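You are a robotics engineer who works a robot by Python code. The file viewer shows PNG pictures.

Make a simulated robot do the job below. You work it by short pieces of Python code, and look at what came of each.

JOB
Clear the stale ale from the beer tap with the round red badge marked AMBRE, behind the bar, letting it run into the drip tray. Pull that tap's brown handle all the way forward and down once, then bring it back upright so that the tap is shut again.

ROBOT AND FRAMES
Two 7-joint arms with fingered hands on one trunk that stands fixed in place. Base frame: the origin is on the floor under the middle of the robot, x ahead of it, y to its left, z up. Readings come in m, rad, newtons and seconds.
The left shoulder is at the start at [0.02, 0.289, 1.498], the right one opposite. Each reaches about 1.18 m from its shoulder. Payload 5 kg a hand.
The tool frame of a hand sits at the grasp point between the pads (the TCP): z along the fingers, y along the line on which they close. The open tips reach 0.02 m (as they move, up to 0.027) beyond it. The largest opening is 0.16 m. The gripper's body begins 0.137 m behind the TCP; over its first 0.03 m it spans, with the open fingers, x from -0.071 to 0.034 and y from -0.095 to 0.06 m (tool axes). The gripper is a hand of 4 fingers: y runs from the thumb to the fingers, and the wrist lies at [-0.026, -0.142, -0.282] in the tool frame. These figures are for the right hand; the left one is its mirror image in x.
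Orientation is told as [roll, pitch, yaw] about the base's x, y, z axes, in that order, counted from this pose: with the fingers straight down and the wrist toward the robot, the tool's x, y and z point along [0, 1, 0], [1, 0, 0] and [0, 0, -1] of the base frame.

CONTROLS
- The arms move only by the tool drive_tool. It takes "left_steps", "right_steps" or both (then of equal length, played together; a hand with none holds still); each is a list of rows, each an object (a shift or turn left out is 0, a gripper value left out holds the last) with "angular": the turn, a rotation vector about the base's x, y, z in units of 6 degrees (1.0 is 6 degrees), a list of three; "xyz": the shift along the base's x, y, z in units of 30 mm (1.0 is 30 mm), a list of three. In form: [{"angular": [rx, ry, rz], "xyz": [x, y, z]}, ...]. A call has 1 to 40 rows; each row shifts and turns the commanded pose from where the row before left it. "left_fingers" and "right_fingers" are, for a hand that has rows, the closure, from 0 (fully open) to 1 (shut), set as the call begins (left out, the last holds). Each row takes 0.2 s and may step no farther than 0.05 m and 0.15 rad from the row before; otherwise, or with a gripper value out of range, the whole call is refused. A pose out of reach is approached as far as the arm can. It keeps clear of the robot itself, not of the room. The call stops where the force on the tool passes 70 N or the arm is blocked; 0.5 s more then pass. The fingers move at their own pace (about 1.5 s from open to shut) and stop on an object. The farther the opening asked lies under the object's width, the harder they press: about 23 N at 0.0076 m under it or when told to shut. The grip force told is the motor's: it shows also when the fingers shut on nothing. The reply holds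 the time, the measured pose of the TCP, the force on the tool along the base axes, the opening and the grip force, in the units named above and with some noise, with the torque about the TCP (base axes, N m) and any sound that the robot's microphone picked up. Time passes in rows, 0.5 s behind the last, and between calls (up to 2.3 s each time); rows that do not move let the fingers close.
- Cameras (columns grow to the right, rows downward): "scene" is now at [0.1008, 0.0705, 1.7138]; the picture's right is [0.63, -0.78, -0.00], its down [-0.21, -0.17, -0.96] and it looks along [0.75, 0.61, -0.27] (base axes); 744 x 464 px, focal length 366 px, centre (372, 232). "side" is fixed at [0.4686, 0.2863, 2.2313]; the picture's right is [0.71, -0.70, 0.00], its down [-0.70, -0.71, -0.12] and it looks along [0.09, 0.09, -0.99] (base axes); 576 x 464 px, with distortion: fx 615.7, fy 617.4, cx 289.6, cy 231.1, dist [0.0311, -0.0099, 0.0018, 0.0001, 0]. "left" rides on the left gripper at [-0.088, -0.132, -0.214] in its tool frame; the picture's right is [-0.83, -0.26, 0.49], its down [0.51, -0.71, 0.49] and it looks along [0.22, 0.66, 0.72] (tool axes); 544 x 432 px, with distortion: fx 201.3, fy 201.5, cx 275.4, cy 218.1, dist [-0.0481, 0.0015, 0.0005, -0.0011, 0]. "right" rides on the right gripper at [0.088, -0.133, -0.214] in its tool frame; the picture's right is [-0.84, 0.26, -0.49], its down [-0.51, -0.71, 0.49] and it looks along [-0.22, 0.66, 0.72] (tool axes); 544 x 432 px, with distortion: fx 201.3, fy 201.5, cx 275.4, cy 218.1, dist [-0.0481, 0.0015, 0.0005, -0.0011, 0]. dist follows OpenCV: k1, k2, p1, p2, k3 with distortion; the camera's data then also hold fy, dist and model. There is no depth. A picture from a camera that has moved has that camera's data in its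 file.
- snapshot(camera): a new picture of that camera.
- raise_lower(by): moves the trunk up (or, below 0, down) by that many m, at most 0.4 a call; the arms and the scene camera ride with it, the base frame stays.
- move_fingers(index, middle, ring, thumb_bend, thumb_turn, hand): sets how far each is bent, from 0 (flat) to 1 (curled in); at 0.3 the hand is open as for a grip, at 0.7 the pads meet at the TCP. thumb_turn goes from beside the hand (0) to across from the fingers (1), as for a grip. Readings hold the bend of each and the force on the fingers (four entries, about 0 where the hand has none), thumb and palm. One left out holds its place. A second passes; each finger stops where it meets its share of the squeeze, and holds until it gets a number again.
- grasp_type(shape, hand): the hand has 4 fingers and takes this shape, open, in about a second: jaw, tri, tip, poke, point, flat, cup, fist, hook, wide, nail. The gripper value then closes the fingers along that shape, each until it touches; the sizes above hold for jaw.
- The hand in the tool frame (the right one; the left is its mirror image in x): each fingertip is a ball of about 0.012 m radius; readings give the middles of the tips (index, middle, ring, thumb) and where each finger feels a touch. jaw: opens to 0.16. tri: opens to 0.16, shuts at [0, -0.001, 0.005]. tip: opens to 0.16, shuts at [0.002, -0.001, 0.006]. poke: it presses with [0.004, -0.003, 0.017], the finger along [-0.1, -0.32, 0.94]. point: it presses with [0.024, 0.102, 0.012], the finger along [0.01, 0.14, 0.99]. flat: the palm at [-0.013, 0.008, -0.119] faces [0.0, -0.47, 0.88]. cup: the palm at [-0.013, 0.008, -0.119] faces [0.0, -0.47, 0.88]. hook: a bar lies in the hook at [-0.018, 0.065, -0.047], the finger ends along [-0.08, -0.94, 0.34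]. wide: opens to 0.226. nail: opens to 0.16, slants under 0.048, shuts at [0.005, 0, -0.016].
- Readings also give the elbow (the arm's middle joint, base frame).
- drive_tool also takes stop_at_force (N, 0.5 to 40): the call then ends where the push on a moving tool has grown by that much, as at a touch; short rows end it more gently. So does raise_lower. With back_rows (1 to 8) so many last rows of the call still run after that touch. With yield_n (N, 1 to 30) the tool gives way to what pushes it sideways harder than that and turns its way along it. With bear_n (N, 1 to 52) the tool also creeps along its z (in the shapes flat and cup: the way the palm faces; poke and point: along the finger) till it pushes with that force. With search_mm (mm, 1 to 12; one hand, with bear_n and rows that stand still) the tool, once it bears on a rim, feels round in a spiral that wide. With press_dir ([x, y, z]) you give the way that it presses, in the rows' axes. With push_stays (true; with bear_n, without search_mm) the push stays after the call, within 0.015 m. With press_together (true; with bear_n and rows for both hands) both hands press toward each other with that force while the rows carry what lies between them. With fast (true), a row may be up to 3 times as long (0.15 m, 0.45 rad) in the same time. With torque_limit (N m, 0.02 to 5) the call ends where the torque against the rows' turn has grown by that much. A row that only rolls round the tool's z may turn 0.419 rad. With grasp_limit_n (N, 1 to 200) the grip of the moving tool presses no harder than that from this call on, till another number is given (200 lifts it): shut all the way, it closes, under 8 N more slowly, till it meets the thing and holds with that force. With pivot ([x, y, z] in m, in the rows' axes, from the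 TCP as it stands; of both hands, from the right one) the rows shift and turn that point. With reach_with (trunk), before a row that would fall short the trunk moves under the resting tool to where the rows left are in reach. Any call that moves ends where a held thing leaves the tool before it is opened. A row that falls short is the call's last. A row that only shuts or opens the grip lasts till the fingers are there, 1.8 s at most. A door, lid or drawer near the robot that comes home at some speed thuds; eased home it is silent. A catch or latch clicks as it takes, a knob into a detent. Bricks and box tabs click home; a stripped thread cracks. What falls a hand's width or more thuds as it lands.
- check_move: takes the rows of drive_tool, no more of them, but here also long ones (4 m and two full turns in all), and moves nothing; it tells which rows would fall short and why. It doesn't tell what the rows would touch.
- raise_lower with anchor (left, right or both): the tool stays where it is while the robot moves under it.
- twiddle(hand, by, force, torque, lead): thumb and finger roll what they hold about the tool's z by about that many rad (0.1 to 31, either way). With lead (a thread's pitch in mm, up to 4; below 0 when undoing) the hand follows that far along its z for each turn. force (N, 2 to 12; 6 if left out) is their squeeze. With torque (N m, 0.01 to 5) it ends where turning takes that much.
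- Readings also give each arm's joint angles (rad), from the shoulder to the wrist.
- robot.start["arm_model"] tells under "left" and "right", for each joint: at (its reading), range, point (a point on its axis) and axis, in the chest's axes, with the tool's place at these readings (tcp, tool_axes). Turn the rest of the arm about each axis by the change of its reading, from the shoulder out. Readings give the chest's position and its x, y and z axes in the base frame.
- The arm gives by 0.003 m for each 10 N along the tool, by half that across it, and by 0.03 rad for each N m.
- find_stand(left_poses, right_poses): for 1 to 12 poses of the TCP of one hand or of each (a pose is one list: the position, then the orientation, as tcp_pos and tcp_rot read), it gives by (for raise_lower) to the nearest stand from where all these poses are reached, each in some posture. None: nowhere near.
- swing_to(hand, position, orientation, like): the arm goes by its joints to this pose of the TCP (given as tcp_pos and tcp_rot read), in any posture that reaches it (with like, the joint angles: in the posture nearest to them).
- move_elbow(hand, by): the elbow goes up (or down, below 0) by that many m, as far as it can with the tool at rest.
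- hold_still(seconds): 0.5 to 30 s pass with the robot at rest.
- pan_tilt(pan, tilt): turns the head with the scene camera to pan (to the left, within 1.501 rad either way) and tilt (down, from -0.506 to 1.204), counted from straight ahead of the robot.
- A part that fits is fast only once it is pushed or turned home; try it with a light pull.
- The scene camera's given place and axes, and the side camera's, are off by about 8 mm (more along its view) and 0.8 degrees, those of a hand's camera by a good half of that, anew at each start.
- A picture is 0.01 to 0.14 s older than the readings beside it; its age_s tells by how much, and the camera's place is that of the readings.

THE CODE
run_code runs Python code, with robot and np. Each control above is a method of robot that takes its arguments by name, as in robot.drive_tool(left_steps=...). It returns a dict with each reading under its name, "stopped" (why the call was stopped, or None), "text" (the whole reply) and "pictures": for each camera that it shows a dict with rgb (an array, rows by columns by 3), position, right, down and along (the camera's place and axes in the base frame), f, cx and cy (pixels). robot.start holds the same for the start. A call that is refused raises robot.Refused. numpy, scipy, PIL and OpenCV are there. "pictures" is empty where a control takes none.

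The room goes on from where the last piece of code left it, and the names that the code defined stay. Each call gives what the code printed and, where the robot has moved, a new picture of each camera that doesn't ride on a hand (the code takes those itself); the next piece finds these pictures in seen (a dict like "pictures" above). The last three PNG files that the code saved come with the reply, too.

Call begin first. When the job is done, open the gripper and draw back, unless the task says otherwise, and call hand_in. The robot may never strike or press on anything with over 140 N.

Request:
begin()

```text
The code runs in /workdir/runs/start0.
time: 0.0
left_tcp_pos: [0.4609, 0.6693, 1.4757]
left_tcp_rot: [-0.003, 0.001, 0.0]
left_wrist_force: [0.5, -0.5, -0.2]
left_wrist_torque: [-0.01, 0.01, -0.01]
left_grip_width: 0.1599
left_finger_force: 0.1
left_shape: jaw
left_bend: [0.3, 0.3, 0.3, 0.3, 0.97]
left_finger forces: [0.0, 0.0, 0.0, 0.0, 0.0, 0.0]
left_fingertips: [[-0.011, 0.0914, 0.0052], [0.019, 0.0923, 0.0052], [0.0483, 0.0929, 0.0], [0.0001, -0.093, 0.0024]]
left_joint angles: [2.553, -0.07, -1.358, 1.888, -1.836, 1.295, 1.393]
left_elbow: [0.277, 0.2909, 1.8677]
right_tcp_pos: [0.5935, 0.0948, 1.5824]
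right_tcp_rot: [-0.002, 0.003, 0.001]
right_wrist_force: [0.3, 0.4, 0.2]
right_wrist_torque: [0.02, 0.0, 0.0]
right_grip_width: 0.1597
right_finger_force: 0.2
right_shape: jaw
right_bend: [0.3, 0.3, 0.3, 0.3, 0.97]
right_finger forces: [0.0, 0.0, 0.1, 0.0, 0.1, 0.0]
right_fingertips: [[0.0111, 0.0911, 0.0047], [-0.0186, 0.092, 0.006], [-0.0481, 0.0925, -0.0009], [0.0004, -0.0935, 0.0031]]
right_joint angles: [2.601, 0.12, 1.183, 1.555, 1.972, 1.26, -1.841]
right_elbow: [0.2607, -0.3113, 1.8754]
trunk travel left (down, up): [-0.5, 0.19]
chest position: [0.0094, 0.0049, 1.4986]
chest axes: [[1.0, -0.0004, -0.006], [0.0004, 1.0, -0.0031], [0.006, 0.0031, 1.0]]
head pan, tilt: [0.681, 0.271]
at 0 s; pictures: scene, side
```

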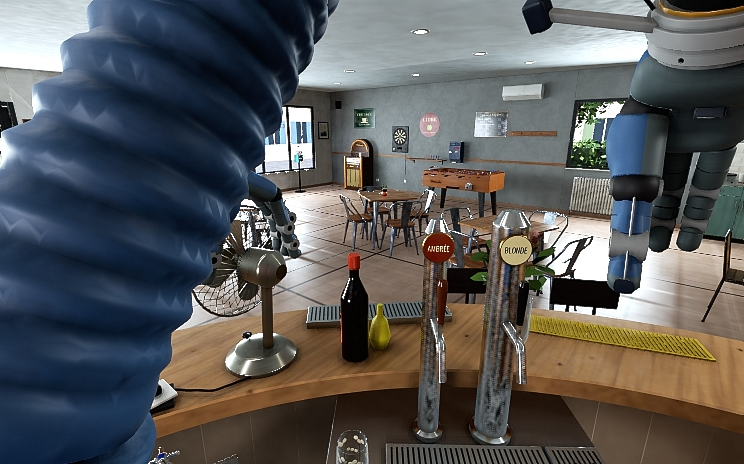

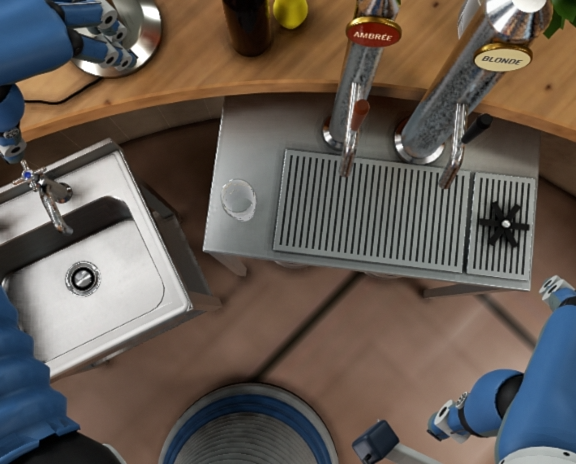

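```python
from PIL import Image
import cv2, json
print(robot.start.keys())
print(robot.start['arm_model'])
P={}
for c in ['scene','side','left','right']:
    r=robot.snapshot(camera=c)
    P[c]=r['pictures'][c]
    print(c,{k:v for k,v in P[c].items() if k!='rgb'})
def crop(p,box,s,name):
    im=Image.fromarray(p['rgb']).crop(box)
    im=im.resize((im.width*s,im.height*s),Image.LANCZOS); im.save(name)
crop(P['scene'],(380,190,580,464),4,'a.png')
crop(P['side'],(280,0,560,240),4,'b.png')
Image.fromarray(np.hstack([P['left']['rgb'],P['right']['rgb']])).save('c.png')
```

```text
dict_keys(['stopped', 'text', 'time', 'left_tcp_pos', 'left_tcp_rot', 'left_wrist_force', 'left_wrist_torque', 'left_grip_width', 'left_finger_force', 'left_shape', 'left_bend', 'left_finger forces', 'left_fingertips', 'left_joint angles', 'left_elbow', 'right_tcp_pos', 'right_tcp_rot', 'right_wrist_force', 'right_wrist_torque', 'right_grip_width', 'right_finger_force', 'right_shape', 'right_bend', 'right_finger forces', 'right_fingertips', 'right_joint angles', 'right_elbow', 'trunk travel left (down, up)', 'chest position', 'chest axes', 'head pan, tilt', 'pictures', 'arm_model'])
{'left': {'at': [2.55359, -0.06929, -1.35752, 1.88862, -1.83644, 1.29556, 1.3933], 'range': [[-1.15192, 2.96706], [-0.40143, 2.56563], [-2.56563, 2.56563], [0.03491, 2.51327], [-2.86234, 2.86234], [-2.00713, 2.00713], [-3.00197, 3.00197]], 'point': [[0.0109, 0.2036, 0.0016], [0.0109, 0.2844, 0.0019], [0.0845, 0.2748, 0.1137], [0.2636, 0.2861, 0.3725], [0.2882, 0.4196, 0.3578], [0.2971, 0.6859, 0.2696], [0.3307, 0.6861, 0.226]], 'axis': [[0.0, -1.0, -0.0031], [-0.8354, -0.0017, 0.5497], [-0.5484, 0.0718, -0.8331], [-0.8084, 0.2094, 0.5501], [-0.0318, -0.9488, 0.3143], [-0.7794, -0.1733, -0.6021], [-0.6108, -0.0038, 0.7917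]], 'slides': [False, False, False, False, False, False, False], 'tcp': [0.4427, 0.6609, -0.0109], 'tool_axes': [[0.0003, 1.0, 0.005], [0.9999, -0.0004, 0.0114], [0.0114, 0.005, -0.9999]]}, 'right': {'at': [2.60002, 0.11956, 1.18351, 1.55579, 1.97187, 1.25995, -1.8415], 'range': [[-1.15192, 2.96706], [-0.40143, 2.56563], [-2.56563, 2.56563], [0.03491, 2.51327], [-2.86234, 2.86234], [-2.00713, 2.00713], [-3.00197, 3.00197]], 'point': [[0.011, -0.2129, 0.0003], [0.011, -0.2937, 0.0001], [0.0789, -0.3101, 0.1146], [0.2507, -0.3164, 0.3785], [0.3194, -0.1999, 0.3973], [0.4285, 0.0577, 0.3742], [0.4621, 0.0579, 0.3307]], 'axis': [[0.0, -1.0, -0.0031], [0.86, 0.0016, -0.5103], [0.5067, -0.1219, 0.8535], [-0.7733, 0.3733, 0.5124], [0.3887, 0.9177, -0.082], [-0.763, 0.2707, -0.5869], [0.6106, 0.0039, -0.792]], 'slides': [False, False, False, False, False, False, False], 'tcp': [0.5741, 0.0855, 0.094], 'tool_axes': [[0.0004, 1.0, 0.0052], [0.9999, -0.0004, 0.011], [0.011, 0.0052, -0.9999]]}}
scene {'position': array([0.1008, 0.0705, 1.7138]), 'right': array([ 0.629 , -0.7774, -0.0014]), 'down': array([-0.2136, -0.1711, -0.9618]), 'along': array([ 0.7475,  0.6053, -0.2736]), 'f': 365.7, 'cx': 372.0, 'cy': 232.0, 'age_s': 0.107}
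side {'position': array([0.4686, 0.2863, 2.2313]), 'right': array([ 0.7109, -0.7033,  0.    ]), 'down': array([-0.6979, -0.7054, -0.1242]), 'along': array([ 0.0874,  0.0883, -0.9923]), 'f': 615.7, 'cx': 289.6, 'cy': 231.1, 'fy': 617.4, 'dist': array([ 0.0311, -0.0099,  0.0018,  0.0001,  0.    ]), 'model': 'radial', 'age_s': 0.09}
left {'position': array([0.3289, 0.5828, 1.6908]), 'right': array([-0.2591, -0.8346, -0.4862]), 'down': array([-0.7091,  0.5062, -0.4909]), 'along': array([ 0.6558,  0.2176, -0.7229]), 'f': 201.3, 'cx': 275.4, 'cy': 218.1, 'fy': 201.5, 'dist': array([-0.0481,  0.0015,  0.0005, -0.0011,  0.    ]), 'model': 'radial', 'age_s': 0.103}
right {'position': array([0.4607, 0.1845, 1.7966]), 'right': array([ 0.2576, -0.8343,  0.4873]), 'down': array([-0.7094, -0.5058, -0.4908]), 'along': array([ 0.656 , -0.2193, -0.7222]), 'f': 201.3, 'cx': 275.4, 'cy': 218.1, 'fy': 201.5, 'dist': array([-0.0481,  0.0015,  0.0005, -0.0011,  0.    ]), 'model': 'radial', 'age_s': 0.119}
at 0 s; pictures: a.png, b.png, c.png
```

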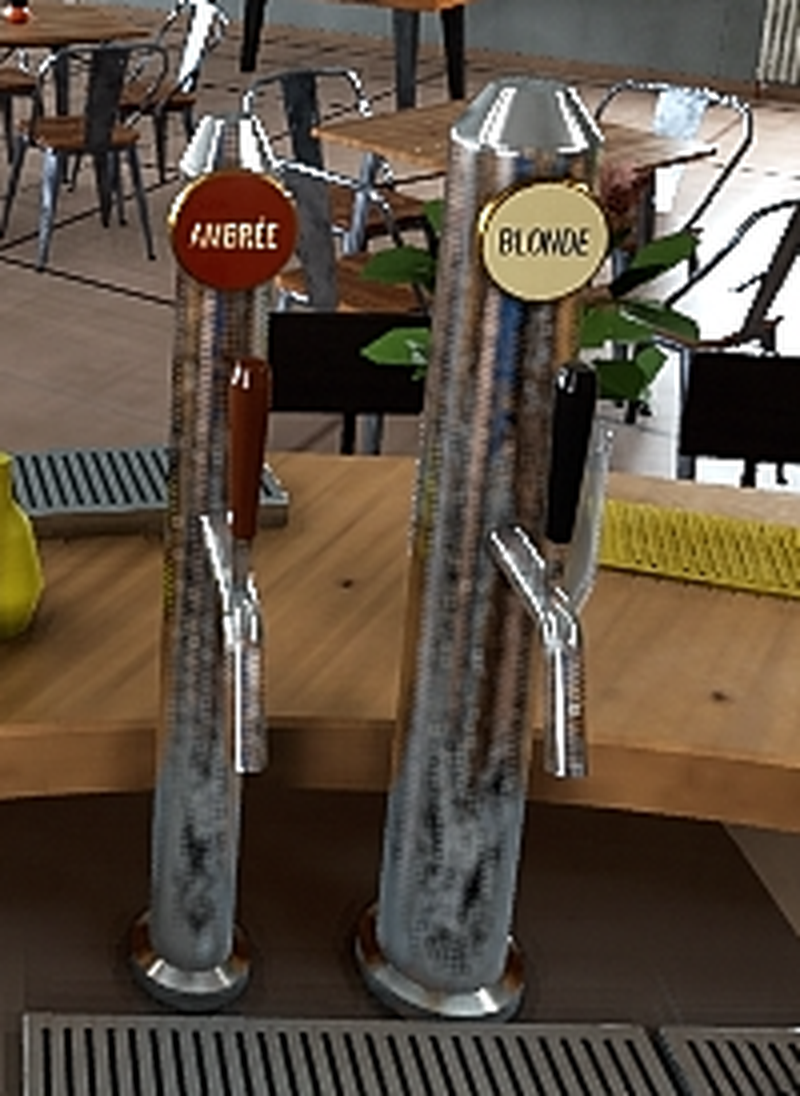

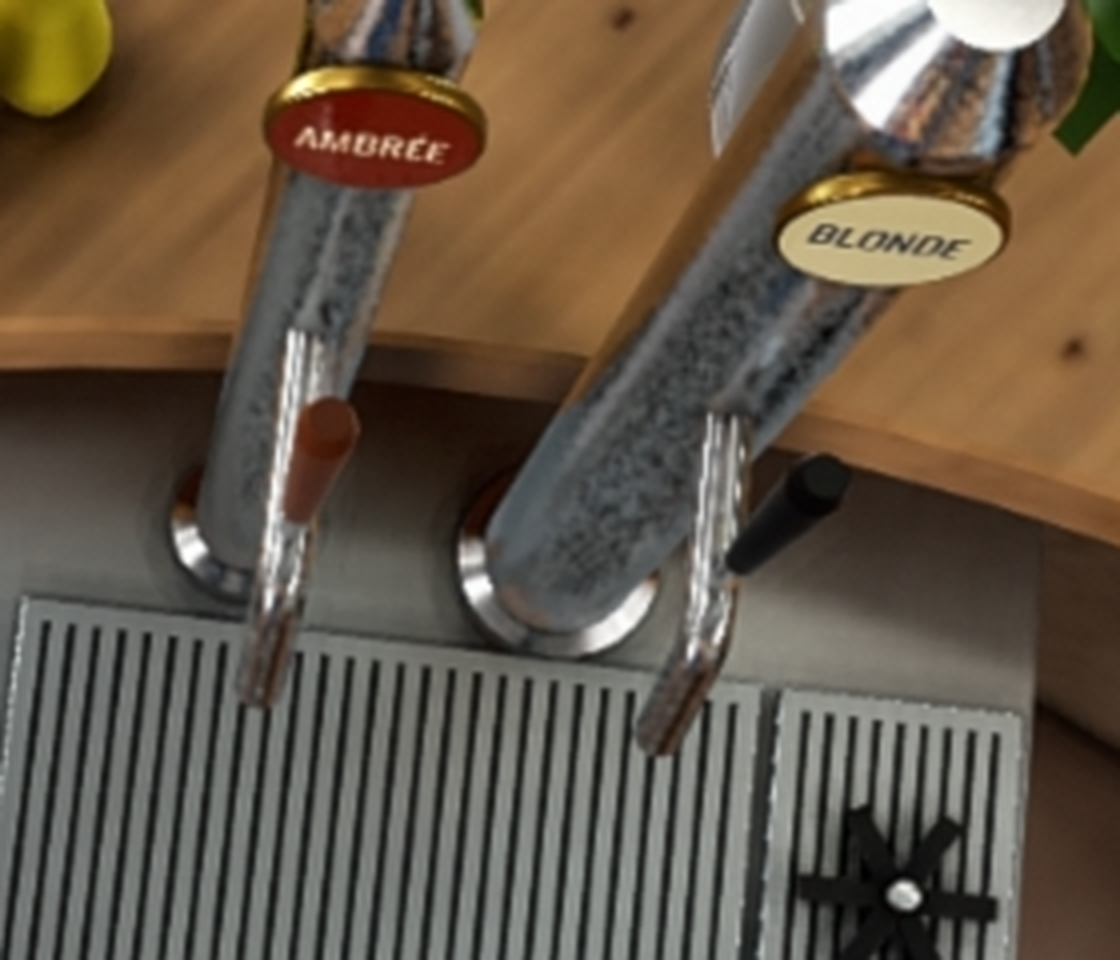

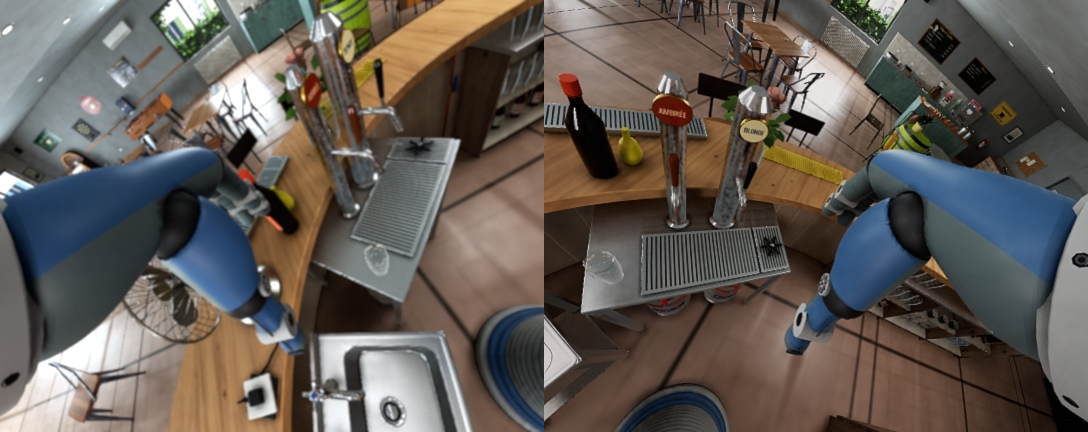

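```python
def ray(p,u,v):
    fy=p.get('fy',p['f'])
    if 'dist' in p:
        K=np.array([[p['f'],0,p['cx']],[0,fy,p['cy']],[0,0,1]])
        x,y=cv2.undistortPoints(np.array([[[u,v]]],float),K,np.array(p['dist']))[0,0]
    else:
        x=(u-p['cx'])/p['f'];y=(v-p['cy'])/fy
    d=x*np.array(p['right'])+y*np.array(p['down'])+np.array(p['along'])
    return np.array(p['position']),d/np.linalg.norm(d)
def proj(p,X):
    X=np.array(X,float)-p['position']
    x=X@p['right'];y=X@p['down'];z=X@p['along']
    x/=z;y/=z
    if 'dist' in p:
        k1,k2,p1,p2,k3=p['dist'];r2=x*x+y*y
        s=1+k1*r2+k2*r2*r2+k3*r2**3
        x,y=x*s+2*p1*x*y+p2*(r2+2*x*x),y*s+p1*(r2+2*y*y)+2*p2*x*y
    return np.array([p['cx']+p['f']*x,p['cy']+p.get('fy',p['f'])*y])
def tri(obs):
    A=np.zeros((3,3));b=np.zeros(3)
    R=[ray(*o) for o in obs]
    for o,d in R:
        M=np.eye(3)-np.outer(d,d);A+=M;b+=M@o
    X=np.linalg.solve(A,b)
    return X,[round(float(np.linalg.norm(np.cross(X-o,d))),4) for o,d in R]
crop(P['left'],(290,20,430,240),5,'a.png')
crop(P['right'],(90,60,250,260),5,'b.png')
```

```text
at 0 s; pictures: a.png, b.png
```

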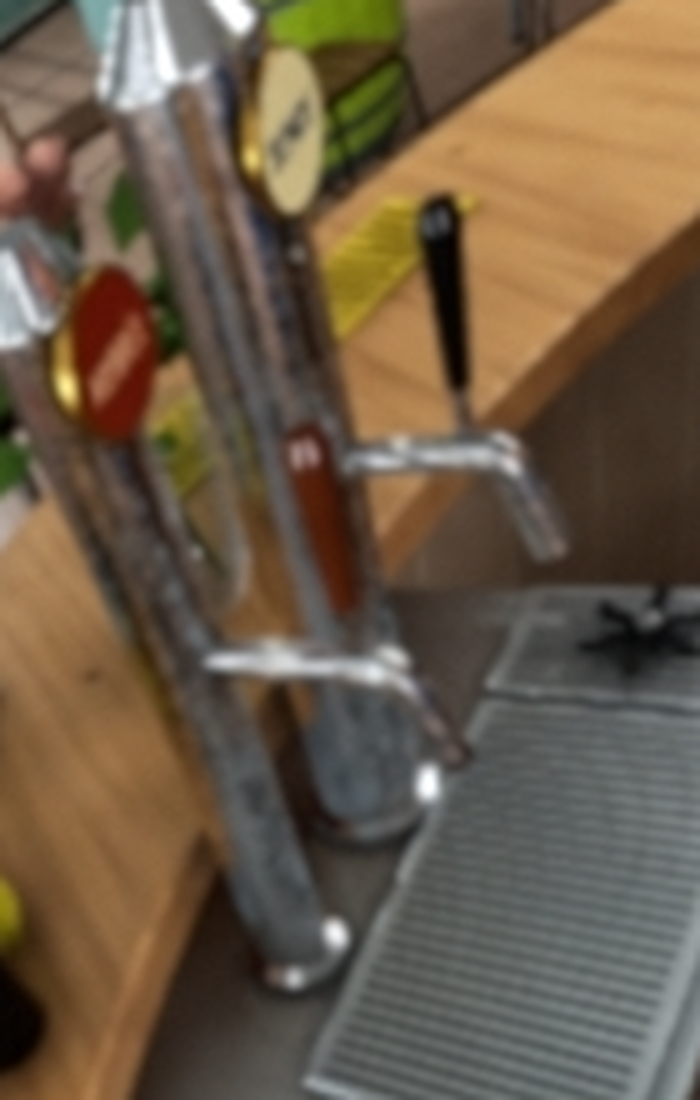

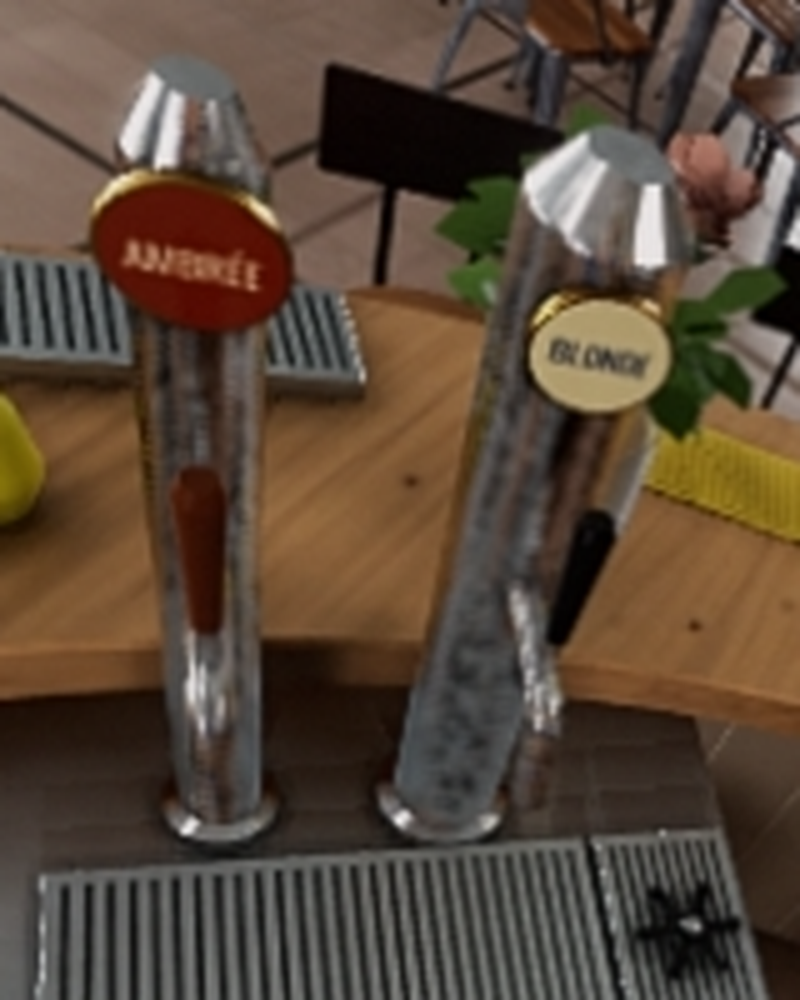

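```python
S=lambda x,y:(P['scene'],380+x/4-.5,190+y/4-.5)
D=lambda x,y:(P['side'],280+x/4-.5,0+y/4-.5)
L=lambda x,y:(P['left'],290+x/5-.5,20+y/5-.5)
R=lambda x,y:(P['right'],90+x/5-.5,60+y/5-.5)
pts={
'htop':[S(251,363),D(332,420),L(303,432),R(199,477)],
'hbot':[S(243,538),D(298,512),L(345,610),R(206,630)],
'spout':[S(250,771),D(256,698),L(462,755)],
'root':[S(215,525),D(305,340),L(208,660)],
'bend':[S(243,628),D(283,575),L(395,665),R(207,705)],
'badge':[S(234,231),D(376,137),L(117,355),R(194,258)],
'badgeB':[S(546,241),D(893,238),L(293,130),R(601,358)],
'htopB':[S(577,367),D(822,478),L(438,203),R(597,520)],
'hbotB':[S(563,542),D(738,563),L(459,385),R(560,640)],
'spoutB':[S(567,775),D(657,745),L(550,550)],
'traycorner':[S(26,1015),D(22,597),L(306,1085),R(42,876)],
'rinser':[D(904,895),L(652,618),R(692,926)],
'coltop':[S(228,116),R(181,74)],
}
X={}
for k,v in pts.items():
    X[k],e=tri(v);print(k,X[k].round(4),e)
```

```text
htop [0.7423 0.4115 1.4137] [0.0115, 0.0075, 0.0066, 0.0066]
hbot [0.742  0.4114 1.3103] [0.0116, 0.0089, 0.0081, 0.006]
spout [0.7053 0.3792 1.1981] [0.0096, 0.0116, 0.012]
root [0.8097 0.465  1.2682] [0.0109, 0.0113, 0.0138]
bend [0.7291 0.401  1.2683] [0.0126, 0.0075, 0.0082, 0.007]
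badge [0.8036 0.4595 1.462 ] [0.0131, 0.0069, 0.0069, 0.0064]
badgeB [0.8973 0.3166 1.4615] [0.013, 0.0062, 0.007, 0.0069]
htopB [0.8456 0.2781 1.4131] [0.012, 0.0069, 0.0065, 0.0073]
hbotB [0.8477 0.2763 1.3114] [0.0131, 0.01, 0.0091, 0.0068]
spoutB [0.8128 0.2469 1.1938] [0.0079, 0.0101, 0.0124]
traycorner [0.7157 0.537  0.9276] [0.0131, 0.0128, 0.0093, 0.0074]
rinser [0.91   0.1036 0.981 ] [0.0076, 0.0049, 0.0033]
coltop [0.8358 0.4832 1.5157] [0.0103, 0.0103]
at 0 s; pictures: none, as the robot has not moved
```

```python
def onz(p,u,v,z):
    o,d=ray(p,u,v);return o+d*(z-o[2])/d[2]
sd=P['side']
for n,(u,v) in dict(trayBL=(285.5,149),trayBR=(535,178),trayFL=(274,249),trayFR=(531,281),tabFL=(203,250),tabFR=(530,290),glass=(238,198)).items():
    print(n,onz(sd,u,v,0.93).round(3))
print('fanbase',tri([(P['scene'],261,357),(sd,115,30)]))
print('bottlebase',tri([(P['scene'],355,355),(sd,251,35),(P['right'],58,168)]))
print('bottletop',tri([(P['scene'],353,255),(P['right'],24,77)]))
print('faucet',tri([(P['left'],309,396),(sd,28,175),(P['scene'],163,457)]))
for n,(u,v) in dict(fanmotor=(262,267),fantop=(235,218)).items():
    o,d=ray(P['scene'],u,v)
    print(n,[(o+d*t).round(3) for t in (0.9,1.0,1.1)])
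from scipy.spatial.transform import Rotation as Ro
R0=np.array([[0,1,0],[1,0,0],[0,0,-1]],float).T
def rot2R(r): return Ro.from_euler('xyz',r).as_matrix()@R0
def R2rot(R): return Ro.from_matrix(R@R0.T).as_euler('xyz')
```

```text
trayBL [0.703 0.535 0.93 ]
trayBR [1.038 0.114 0.93 ]
trayFL [0.533 0.398 0.93 ]
trayFR [ 0.87  -0.029  0.93 ]
tabFL [0.424 0.503 0.93 ]
tabFR [ 0.854 -0.04   0.93 ]
glass [0.555 0.531 0.93 ]
fanbase (array([0.61066526, 0.90777991, 1.0750002 ]), [0.0066, 0.0066])
bottlebase (array([0.79679439, 0.71559608, 1.07513429]), [0.0155, 0.008, 0.0135])
bottletop (array([0.8056293 , 0.71810696, 1.38307444]), [0.0098, 0.0098])
faucet (array([0.30000214, 0.85402347, 1.01016672]), [0.0187, 0.0196, 0.0154])
fanmotor [array([0.562, 0.777, 1.4  ]), array([0.614, 0.855, 1.366]), array([0.665, 0.934, 1.331])]
fantop [array([0.539, 0.831, 1.515]), array([0.587, 0.916, 1.493]), array([0.636, 1.   , 1.471])]
at 0 s; pictures: none, as the robot has not moved
```

```python
yaw=np.radians(38.5)
A=np.array([np.cos(yaw),np.sin(yaw),0]);Lf=np.array([-np.sin(yaw),np.cos(yaw),0]);U=np.array([0,0,1.])
H=np.array([0.742,0.4115,1.275])
def tf(X_): 
    d=np.array(X_)-H; return np.array([d@A,d@Lf,d[2]]).round(4)
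def pose_at(th,r=0.11,tilt=20):
    t=np.radians(th)
    return list(H+r*(np.cos(t)*U-np.sin(t)*A))+[0,-np.radians(th+tilt),yaw]
print(robot.find_stand(right_poses=[pose_at(t) for t in (0,20,40,60,80,90)])['text'])
r=robot.grasp_type(shape='tri',hand='right');print(r['right_fingertips'],r['right_bend'])
for c in (0.6,0.75):
    r=robot.drive_tool(right_steps=[{}]*4,right_fingers=c)
    print(c,r['right_grip_width'],r['right_fingertips'],r['right_bend'])
print(r['text'])
```

```text
by: -0.1
[[0.0147, 0.0917, 0.0047], [-0.016, 0.0918, 0.0064], [-0.045, -0.0107, -0.0831], [0.0004, -0.0935, 0.0031]] [0.31, 0.3, 0.94, 0.3, 0.97]
0.6 0.0637 [[0.0157, 0.0443, 0.0069], [-0.0153, 0.044, 0.006], [-0.046, -0.0116, -0.0864], [0.0001, -0.0454, 0.0039]] [0.54, 0.54, 0.95, 0.54, 1.0]
0.75 0.0385 [[0.0154, 0.0318, 0.0071], [-0.0161, 0.0319, 0.0068], [-0.0451, -0.0114, -0.0859], [-0.0001, -0.0341, 0.0048]] [0.6, 0.6, 0.95, 0.61, 1.0]
time: 5.8
left_tcp_pos: [0.4604, 0.6695, 1.4765]
left_tcp_rot: [-0.003, 0.002, 0.0]
left_wrist_force: [-0.1, 0.2, 0.5]
left_mean force: [0.04, 0.0, -0.09]
left_wrist_torque: [-0.02, 0.02, 0.02]
left_grip_width: 0.1599
left_finger_force: 0.0
left_shape: jaw
left_bend: [0.3, 0.3, 0.3, 0.3, 0.97]
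left_finger forces: [0.0, 0.0, 0.0, 0.1, 0.1, 0.0]
left_fingertips: [[-0.011, 0.0914, 0.0052], [0.019, 0.0923, 0.0052], [0.0483, 0.0929, 0.0], [0.0001, -0.093, 0.0024]]
left_joint angles: [2.553, -0.068, -1.358, 1.888, -1.838, 1.297, 1.395]
left_elbow: [0.277, 0.2909, 1.8677]
right_tcp_pos: [0.5912, 0.0926, 1.586]
right_tcp_rot: [-0.002, 0.003, 0.001]
right_wrist_force: [-0.1, -0.3, 0.3]
right_mean force: [0.14, -0.01, 0.12]
right_wrist_torque: [0.0, 0.01, 0.0]
right_grip_width: 0.0385
right_finger_force: 0.0
right_shape: tri
right_bend: [0.6, 0.6, 0.95, 0.61, 1.0]
right_finger forces: [0.0, 0.0, 0.1, 0.1, 0.0, 0.0]
right_fingertips: [[0.0154, 0.0318, 0.0071], [-0.0161, 0.0319, 0.0068], [-0.0451, -0.0114, -0.0859], [-0.0001, -0.0341, 0.0048]]
right_joint angles: [2.602, 0.124, 1.185, 1.559, 1.974, 1.264, -1.843]
right_elbow: [0.2586, -0.312, 1.875]
right joints allow a turn about the tool's z of: [1.222, -1.047]
trunk travel left (down, up): [-0.5, 0.19]
chest position: [0.0093, 0.0048, 1.4986]
chest axes: [[1.0, 0.0, -0.0059], [0.0, 1.0, -0.0031], [0.0059, 0.0031, 1.0]]
head pan, tilt: [0.681, 0.271]
at 6 s; pictures: scene, side
```

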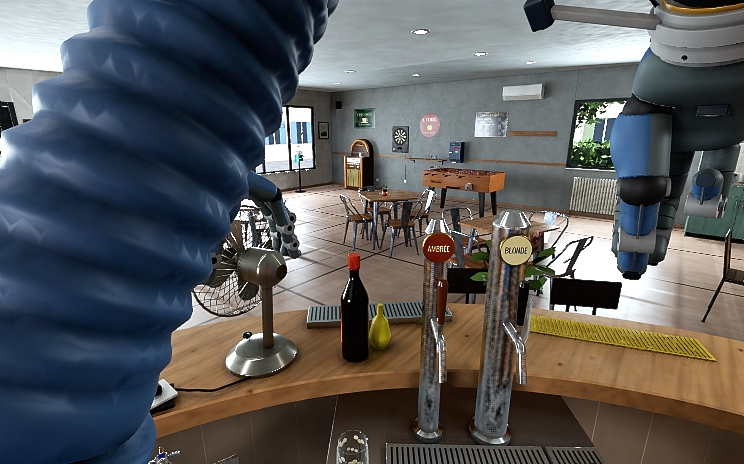

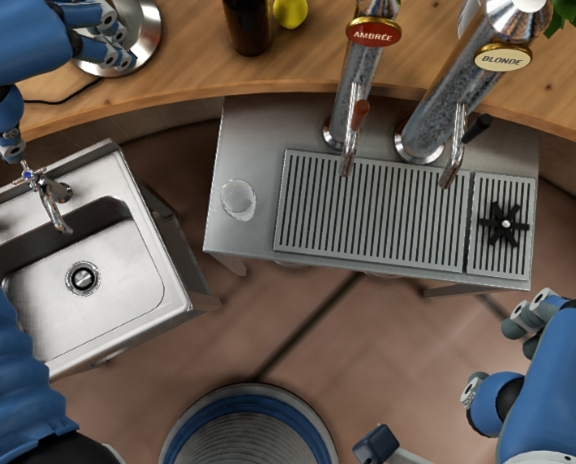

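```python
last=r
def cur(hand,r=None):
    r=r or last
    return np.array(r[hand+'_tcp_pos']),rot2R(r[hand+'_tcp_rot'])
def rows_between(p0,Ra,p1,Rb,dmax=0.03,amax=0.1,n=None):
    dv=Ro.from_matrix(Rb@Ra.T).as_rotvec();dp=np.array(p1)-p0
    n=n or max(1,int(np.ceil(max(np.linalg.norm(dp)/dmax,np.linalg.norm(dv)/amax))))
    return [{'xyz':list(dp/n/0.03),'angular':list(dv/n/np.radians(6))} for _ in range(n)]
def path_rows(p0,Ra,poses,**k):
    rows=[]
    for q in poses:
        p1,Rb=np.array(q[:3]),rot2R(q[3:]);rows+=rows_between(p0,Ra,p1,Rb,**k);p0,Ra=p1,Rb
    return rows
p,Rr=cur('right')
rows=path_rows(p,Rr,[pose_at(0,0.22),pose_at(0)]+[pose_at(t) for t in range(10,101,10)],n=1)
print(robot.check_move(right_steps=rows)['text'])
from scipy.optimize import least_squares
def fk(hand,q,chest=None):
    m=robot.start['arm_model'][hand]
    T=np.eye(4);pts_=[]
    for i in range(7):
        Ri=Ro.from_rotvec(np.array(m['axis'][i])/np.linalg.norm(m['axis'][i])*(q[i]-m['at'][i])).as_matrix()
        pt=np.array(m['point'][i]);Ti=np.eye(4);Ti[:3,:3]=Ri;Ti[:3,3]=pt-Ri@pt
        pts_.append(T[:3,:3]@pt+T[:3,3]);T=T@Ti
    C=np.array(last['chest axes']).T;c=np.array(last['chest position']) if chest is None else chest
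    return c+C@(T[:3,:3]@m['tcp']+T[:3,3]),C@T[:3,:3]@np.array(m['tool_axes']).T,[c+C@x for x in pts_]
def ik(hand,pose,q0,chest=None,w=0.02):
    rg=np.array(robot.start['arm_model'][hand]['range']);Rt=rot2R(pose[3:])
    def f(q):
        p,R_,_=fk(hand,q,chest)
        return np.r_[(p-pose[:3])*10,Ro.from_matrix(R_@Rt.T).as_rotvec()*3,w*(q-q0)]
    s=least_squares(f,np.clip(q0,rg[:,0]+.04,rg[:,1]-.04),bounds=(rg[:,0]+.03,rg[:,1]-.03))
    return s.x,np.linalg.norm(s.fun[:6])
print(fk('right',last['right_joint angles'])[:2])
for dz in (0,-0.1,-0.2):
    q=np.array(last['right_joint angles']);ch=np.array(last['chest position'])+[0,0,dz]
    print('dz',dz)
    for ps in [pose_at(0,0.22)]+[pose_at(t) for t in range(0,101,10)]:
        q,e=ik('right',np.array(ps),q,ch);print(np.round(ps[4]*57.3),q.round(2),round(e,3),fk('right',q,ch)[2][3].round(2))
```

```text
right hand would fall short: row 12 (row 12: joint 2 at its end (1 is at the shoulder); short by 0.01 m and 0.087 rad; the last pose is in reach with the trunk moved by -0.2 m; with reach_with the robot looks for a place from which the rows are in reach)
right fingertips at the last pose, as now bent (base frame): [[0.64, 0.35, 1.285], [0.658, 0.327, 1.285], [0.632, 0.267, 1.201], [0.674, 0.359, 1.227]]
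(array([0.58231495, 0.08833977, 1.58999224]), array([[ 0.00114229,  0.99997284,  0.00301648],
       [ 1.00001727, -0.00106979,  0.00100482],
       [ 0.00100335,  0.00301744, -0.99999118]]))
dz 0
-20.0 [ 2.15 -0.34  1.18  0.91  1.74  0.65 -2.37] 0.0 [ 0.37 -0.11  1.71]
-20.0 [ 2.09 -0.35  1.03  1.04  1.53  0.51 -2.09] 0.0 [ 0.38 -0.11  1.69]
-30.0 [ 2.   -0.2   1.18  1.32  0.81  0.63 -1.58] 0.001 [ 0.42 -0.17  1.67]
-40.0 [ 1.87 -0.11  1.25  1.5   0.36  0.81 -1.34] 0.0 [ 0.44 -0.21  1.62]
-50.0 [ 1.76 -0.06  1.25  1.62  0.01  0.96 -1.19] 0.0 [ 0.46 -0.23  1.57]
-60.0 [ 1.66 -0.05  1.21  1.66 -0.29  1.11 -1.08] 0.0 [ 0.46 -0.24  1.53]
-70.0 [ 1.56 -0.06  1.14  1.64 -0.56  1.25 -0.97] 0.0 [ 0.46 -0.23  1.48]
-80.0 [ 1.47 -0.09  1.06  1.56 -0.78  1.38 -0.87] 0.0 [ 0.46 -0.22  1.44]
-90.0 [ 1.38 -0.15  0.99  1.4  -0.97  1.52 -0.77] 0.0 [ 0.45 -0.2   1.4 ]
-100.0 [ 1.27 -0.22  0.92  1.17 -1.11  1.64 -0.65] 0.0 [ 0.42 -0.16  1.35]
-110.0 [ 1.12 -0.34  0.87  0.82 -1.21  1.75 -0.49] 0.0 [ 0.38 -0.11  1.3 ]
-120.0 [ 0.8  -0.37  1.56  0.48 -2.06  1.62 -0.31] 0.222 [ 0.31 -0.09  1.22]
dz -0.1
-20.0 [ 2.11 -0.37  1.49  0.68  1.65  0.88 -2.6 ] 0.006 [ 0.37 -0.09  1.61]
-20.0 [ 2.04 -0.3   1.36  0.93  1.49  0.75 -2.34] 0.0 [ 0.4  -0.12  1.58]
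-30.0 [ 2.02 -0.17  1.37  1.25  1.01  0.72 -1.9 ] 0.0 [ 0.42 -0.18  1.58]
-40.0 [ 1.91 -0.08  1.43  1.47  0.55  0.82 -1.61] 0.0 [ 0.44 -0.22  1.54]
-50.0 [ 1.79 -0.02  1.44  1.62  0.18  0.94 -1.44] 0.0 [ 0.46 -0.25  1.49]
-60.0 [ 1.67  0.01  1.42  1.7  -0.16  1.04 -1.31] 0.0 [ 0.47 -0.26  1.44]
-70.0 [ 1.57  0.02  1.36  1.72 -0.47  1.14 -1.19] 0.0 [ 0.47 -0.26  1.39]
-80.0 [ 1.49 -0.    1.29  1.67 -0.75  1.24 -1.06] 0.0 [ 0.47 -0.25  1.35]
-90.0 [ 1.41 -0.04  1.21  1.56 -0.99  1.36 -0.93] 0.0 [ 0.46 -0.24  1.32]
-100.0 [ 1.33 -0.11  1.14  1.38 -1.17  1.49 -0.8 ] 0.0 [ 0.45 -0.21  1.28]
-110.0 [ 1.24 -0.21  1.09  1.12 -1.31  1.63 -0.66] 0.0 [ 0.42 -0.17  1.25]
-120.0 [ 1.12 -0.37  1.04  0.71 -1.4   1.76 -0.46] 0.0 [ 0.38 -0.1   1.21]
dz -0.2
-20.0 [ 2.2  -0.37  1.57  0.59  1.71  0.93 -2.69] 0.243 [ 0.35 -0.09  1.54]
-20.0 [ 2.11 -0.36  1.47  0.71  1.64  0.87 -2.58] 0.0 [ 0.37 -0.1   1.5 ]
-30.0 [ 2.14 -0.19  1.41  1.12  1.28  0.72 -2.12] 0.0 [ 0.39 -0.17  1.53]
-40.0 [ 2.06 -0.08  1.46  1.38  0.79  0.77 -1.75] 0.0 [ 0.41 -0.22  1.5 ]
-50.0 [ 1.94 -0.02  1.5   1.57  0.38  0.89 -1.52] 0.0 [ 0.44 -0.25  1.46]
-60.0 [ 1.82  0.02  1.5   1.69  0.03  1.   -1.38] 0.0 [ 0.45 -0.26  1.41]
-70.0 [ 1.71  0.03  1.46  1.74 -0.29  1.1  -1.26] 0.0 [ 0.46 -0.27  1.36]
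-80.0 [ 1.62  0.02  1.39  1.73 -0.59  1.2  -1.14] 0.0 [ 0.47 -0.26  1.31]
-90.0 [ 1.54 -0.01  1.31  1.66 -0.85  1.31 -1.01] 0.0 [ 0.47 -0.25  1.28]
-100.0 [ 1.47 -0.07  1.24  1.52 -1.07  1.43 -0.89] 0.0 [ 0.46 -0.22  1.24]
-110.0 [ 1.39 -0.15  1.17  1.31 -1.24  1.56 -0.76] 0.0 [ 0.45 -0.19  1.21]
-120.0 [ 1.3  -0.27  1.12  1.01 -1.36  1.7  -0.61] 0.0 [ 0.42 -0.14  1.17]
at 6 s; pictures: scene, side
```

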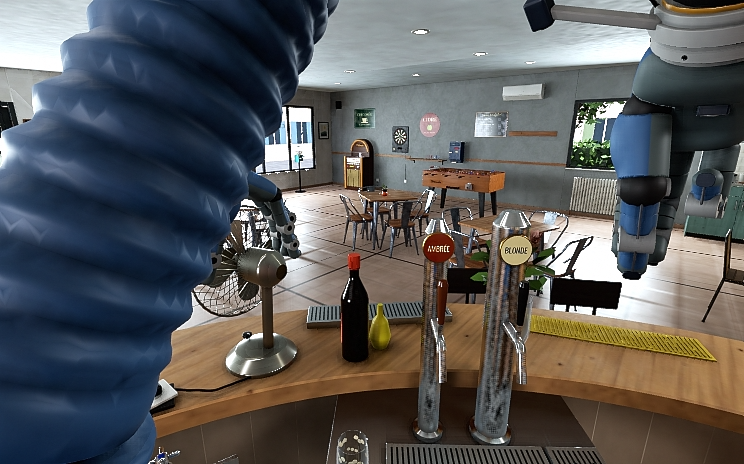

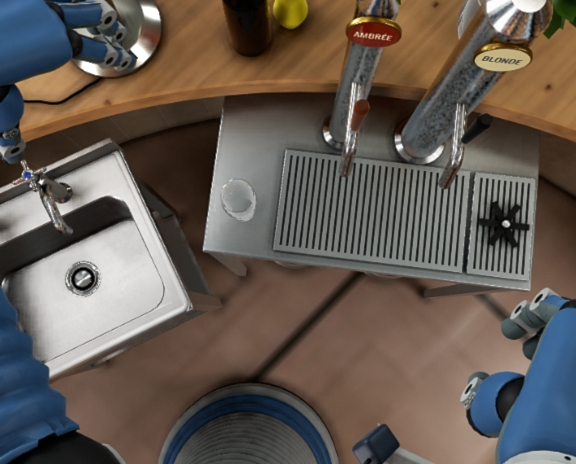

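```python
def go(hand,pose,dmax=0.03,amax=0.1,**kw):
    global last
    p,Rr=cur(hand)
    rows=rows_between(p,Rr,pose[:3],rot2R(pose[3:]),dmax,amax)
    last=robot.drive_tool(**{hand+'_steps':rows},**kw)
    print(hand,'stopped',last['stopped'],last[hand+'_tcp_pos'],np.degrees(last[hand+'_tcp_rot']).round(1),last[hand+'_wrist_force'])
    return last
last=robot.grasp_type(shape='fist',hand='left')
go('left',[0.55,0.65,1.35,0,0,np.radians(-10)],stop_at_force=None) if False else None
go('left',[0.55,0.65,1.35,0,0,np.radians(-10)],dmax=0.02)
pre=list(H-0.10*A+0.21*U)+[0,np.radians(-30),yaw]
p,Rr=cur('right');print(robot.check_move(right_steps=rows_between(p,Rr,pre[:3],rot2R(pre[3:])))['text'])
go('right',pre,dmax=0.025,right_fingers=0.6)
def snap(*cs):
    return {c:robot.snapshot(camera=c)['pictures'][c] for c in cs}
Q=snap('left','right')
crop(Q['left'],(0,0,544,432),2,'a.png');crop(Q['right'],(0,0,544,432),2,'b.png')
print(last['text'])
```

```text
left stopped None [0.5494, 0.6489, 1.351] [ 0.2 -0.2 -9.9] [0.3, -0.3, 0.5]
every row is in reach
right fingertips at the last pose, as now bent (base frame): [[0.679, 0.381, 1.494], [0.698, 0.358, 1.494], [0.651, 0.282, 1.552], [0.643, 0.334, 1.462]]
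right stopped None [0.6648, 0.3499, 1.485] [  0.  -30.2  38.5] [-0.2, 0.4, -0.3]
time: 13.5
left_tcp_pos: [0.5489, 0.6497, 1.3493]
left_tcp_rot: [0.001, -0.003, -0.172]
left_wrist_force: [0.3, 1.4, 0.8]
left_wrist_torque: [-0.02, -0.05, -0.02]
left_grip_width: 0.0
left_finger_force: 0.1
left_shape: fist
left_bend: [1.0, 1.0, 1.0, 0.85, 0.83]
left_finger forces: [0.1, 0.0, 0.0, 0.1, 0.0, 0.1]
left_fingertips: [[-0.0104, -0.0086, -0.0909], [0.0171, -0.0113, -0.0907], [0.0447, -0.0165, -0.098], [-0.0352, 0.0272, -0.0299]]
left_joint angles: [2.4, 0.009, -1.136, 1.855, -1.66, 1.201, 1.201]
left_elbow: [0.3343, 0.3244, 1.8169]
right_tcp_pos: [0.6648, 0.3499, 1.485]
right_tcp_rot: [0.0, -0.527, 0.672]
right_wrist_force: [-0.2, 0.4, -0.3]
right_wrist_torque: [0.01, 0.02, 0.04]
right_grip_width: 0.0621
right_finger_force: 0.1
right_shape: tri
right_bend: [0.54, 0.54, 0.95, 0.55, 1.0]
right_finger forces: [0.0, 0.0, 0.0, 0.0, 0.0, 0.0]
right_fingertips: [[0.0146, 0.0441, 0.0063], [-0.0155, 0.0439, 0.0076], [-0.0451, -0.0114, -0.0859], [-0.0001, -0.0463, 0.0049]]
right_joint angles: [2.37, -0.105, 1.101, 1.6, 0.962, 0.586, -1.403]
right_elbow: [0.3373, -0.2133, 1.8026]
right joints allow a turn about the tool's z of: [1.222, -1.745]
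trunk travel left (down, up): [-0.5, 0.19]
chest position: [0.0106, 0.0059, 1.4967]
chest axes: [[1.0, -0.0001, -0.0072], [0.0, 1.0, -0.0044], [0.0072, 0.0044, 1.0]]
head pan, tilt: [0.681, 0.271]
at 14 s; pictures: scene, side, a.png, b.png
```

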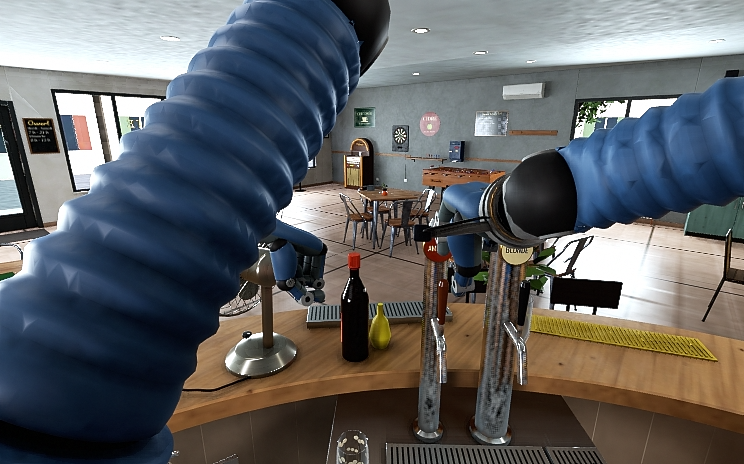

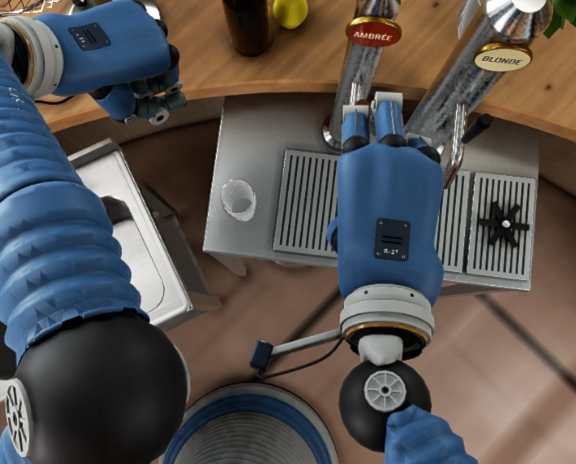

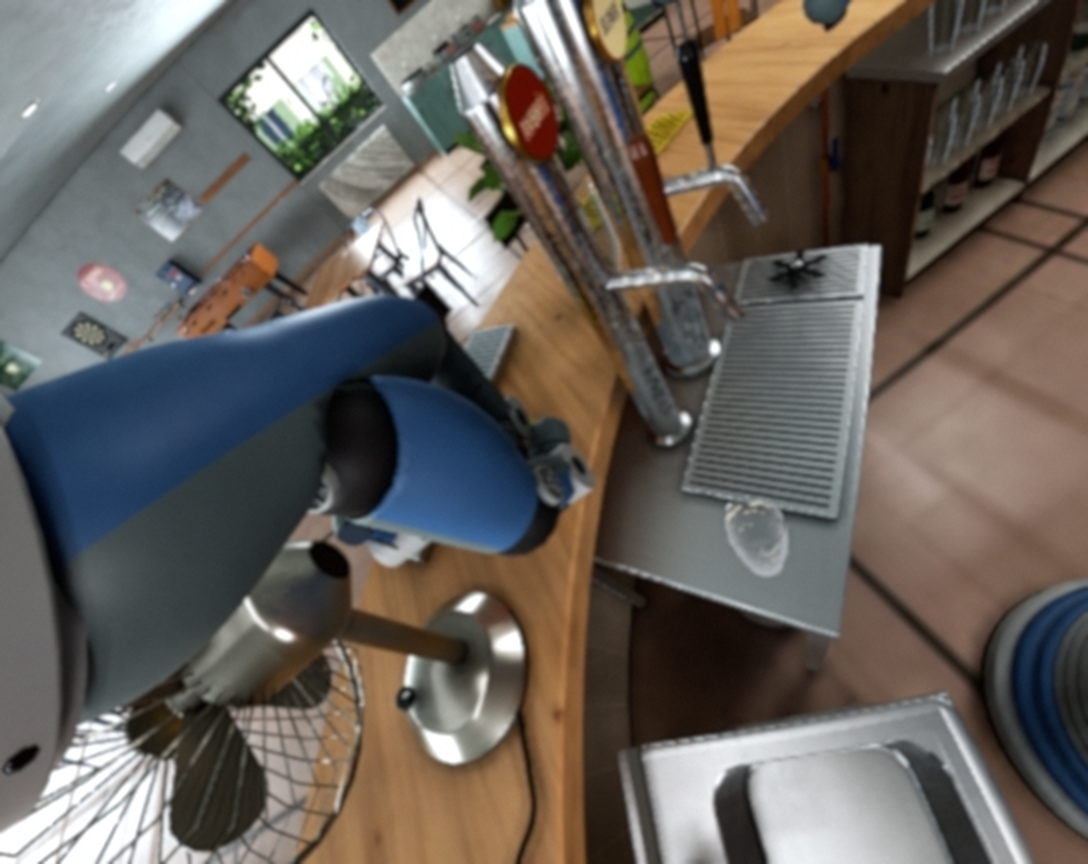

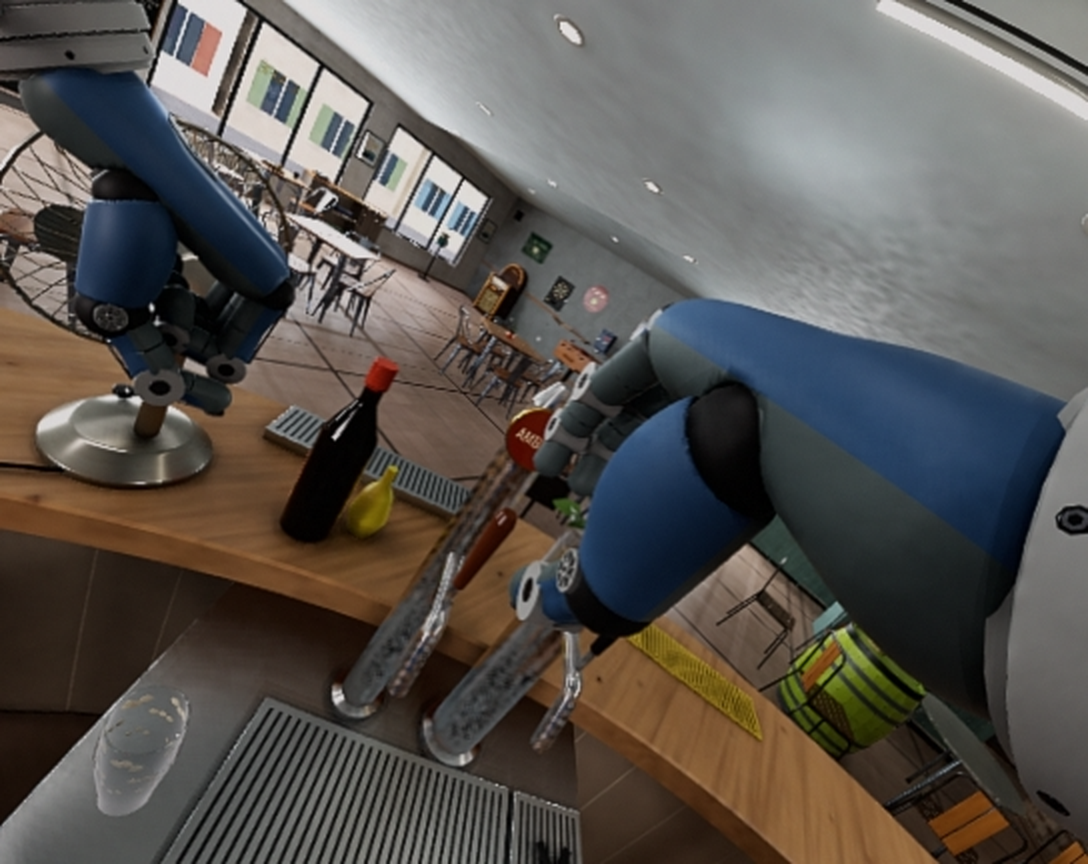

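```python
go('left',[0.625,0.625,1.335,0,np.radians(-22),np.radians(-25)],dmax=0.015,amax=0.06)
last=robot.hold_still(seconds=0.5)
Q2=snap('left','right')
def rect(p,target,fov=40,size=900,name=None,marks=()):
    # upright virtual view toward target
    o=np.array(p['position']);z=np.array(target)-o;z/=np.linalg.norm(z)
    x=np.cross(z,U);x/=np.linalg.norm(x);y=np.cross(z,x)
    f=size/2/np.tan(np.radians(fov/2))
    uu,vv=np.meshgrid(np.arange(size),np.arange(size))
    d=(uu[...,None]-size/2)/f*x+(vv[...,None]-size/2)/f*y+z
    m=proj(p,(o+d).reshape(-1,3)).reshape(2,size,size).astype(np.float32)
    im=cv2.remap(p['rgb'],m[0],m[1],cv2.INTER_CUBIC)
    vp=dict(position=o,right=x,down=y,along=z,f=f,cx=size/2,cy=size/2)
    for X_ in marks:
        u,v=proj(vp,X_);cv2.circle(im,(int(u),int(v)),4,(0,255,0),1)
    vp['rgb']=im
    if name:Image.fromarray(im).save(name)
    return vp
def tips(hand,r=None):
    r=r or last;p,Rr=cur(hand,r);return [p+Rr@np.array(t) for t in r[hand+'_fingertips']]
VL=rect(Q2['left'],H+0.11*U-0.03*A,50,name='a.png',marks=tips('right')+[X['htop'],X['hbot'],H])
VR=rect(Q2['right'],H+0.11*U-0.03*A,50,name='b.png',marks=tips('right')+[X['htop'],X['hbot'],H])
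```

```text
left stopped None [0.6249, 0.6249, 1.336] [ -0.3 -22.  -25.2] [0.3, -0.2, 0.7]
at 16 s; pictures: scene, side, a.png, b.png
```

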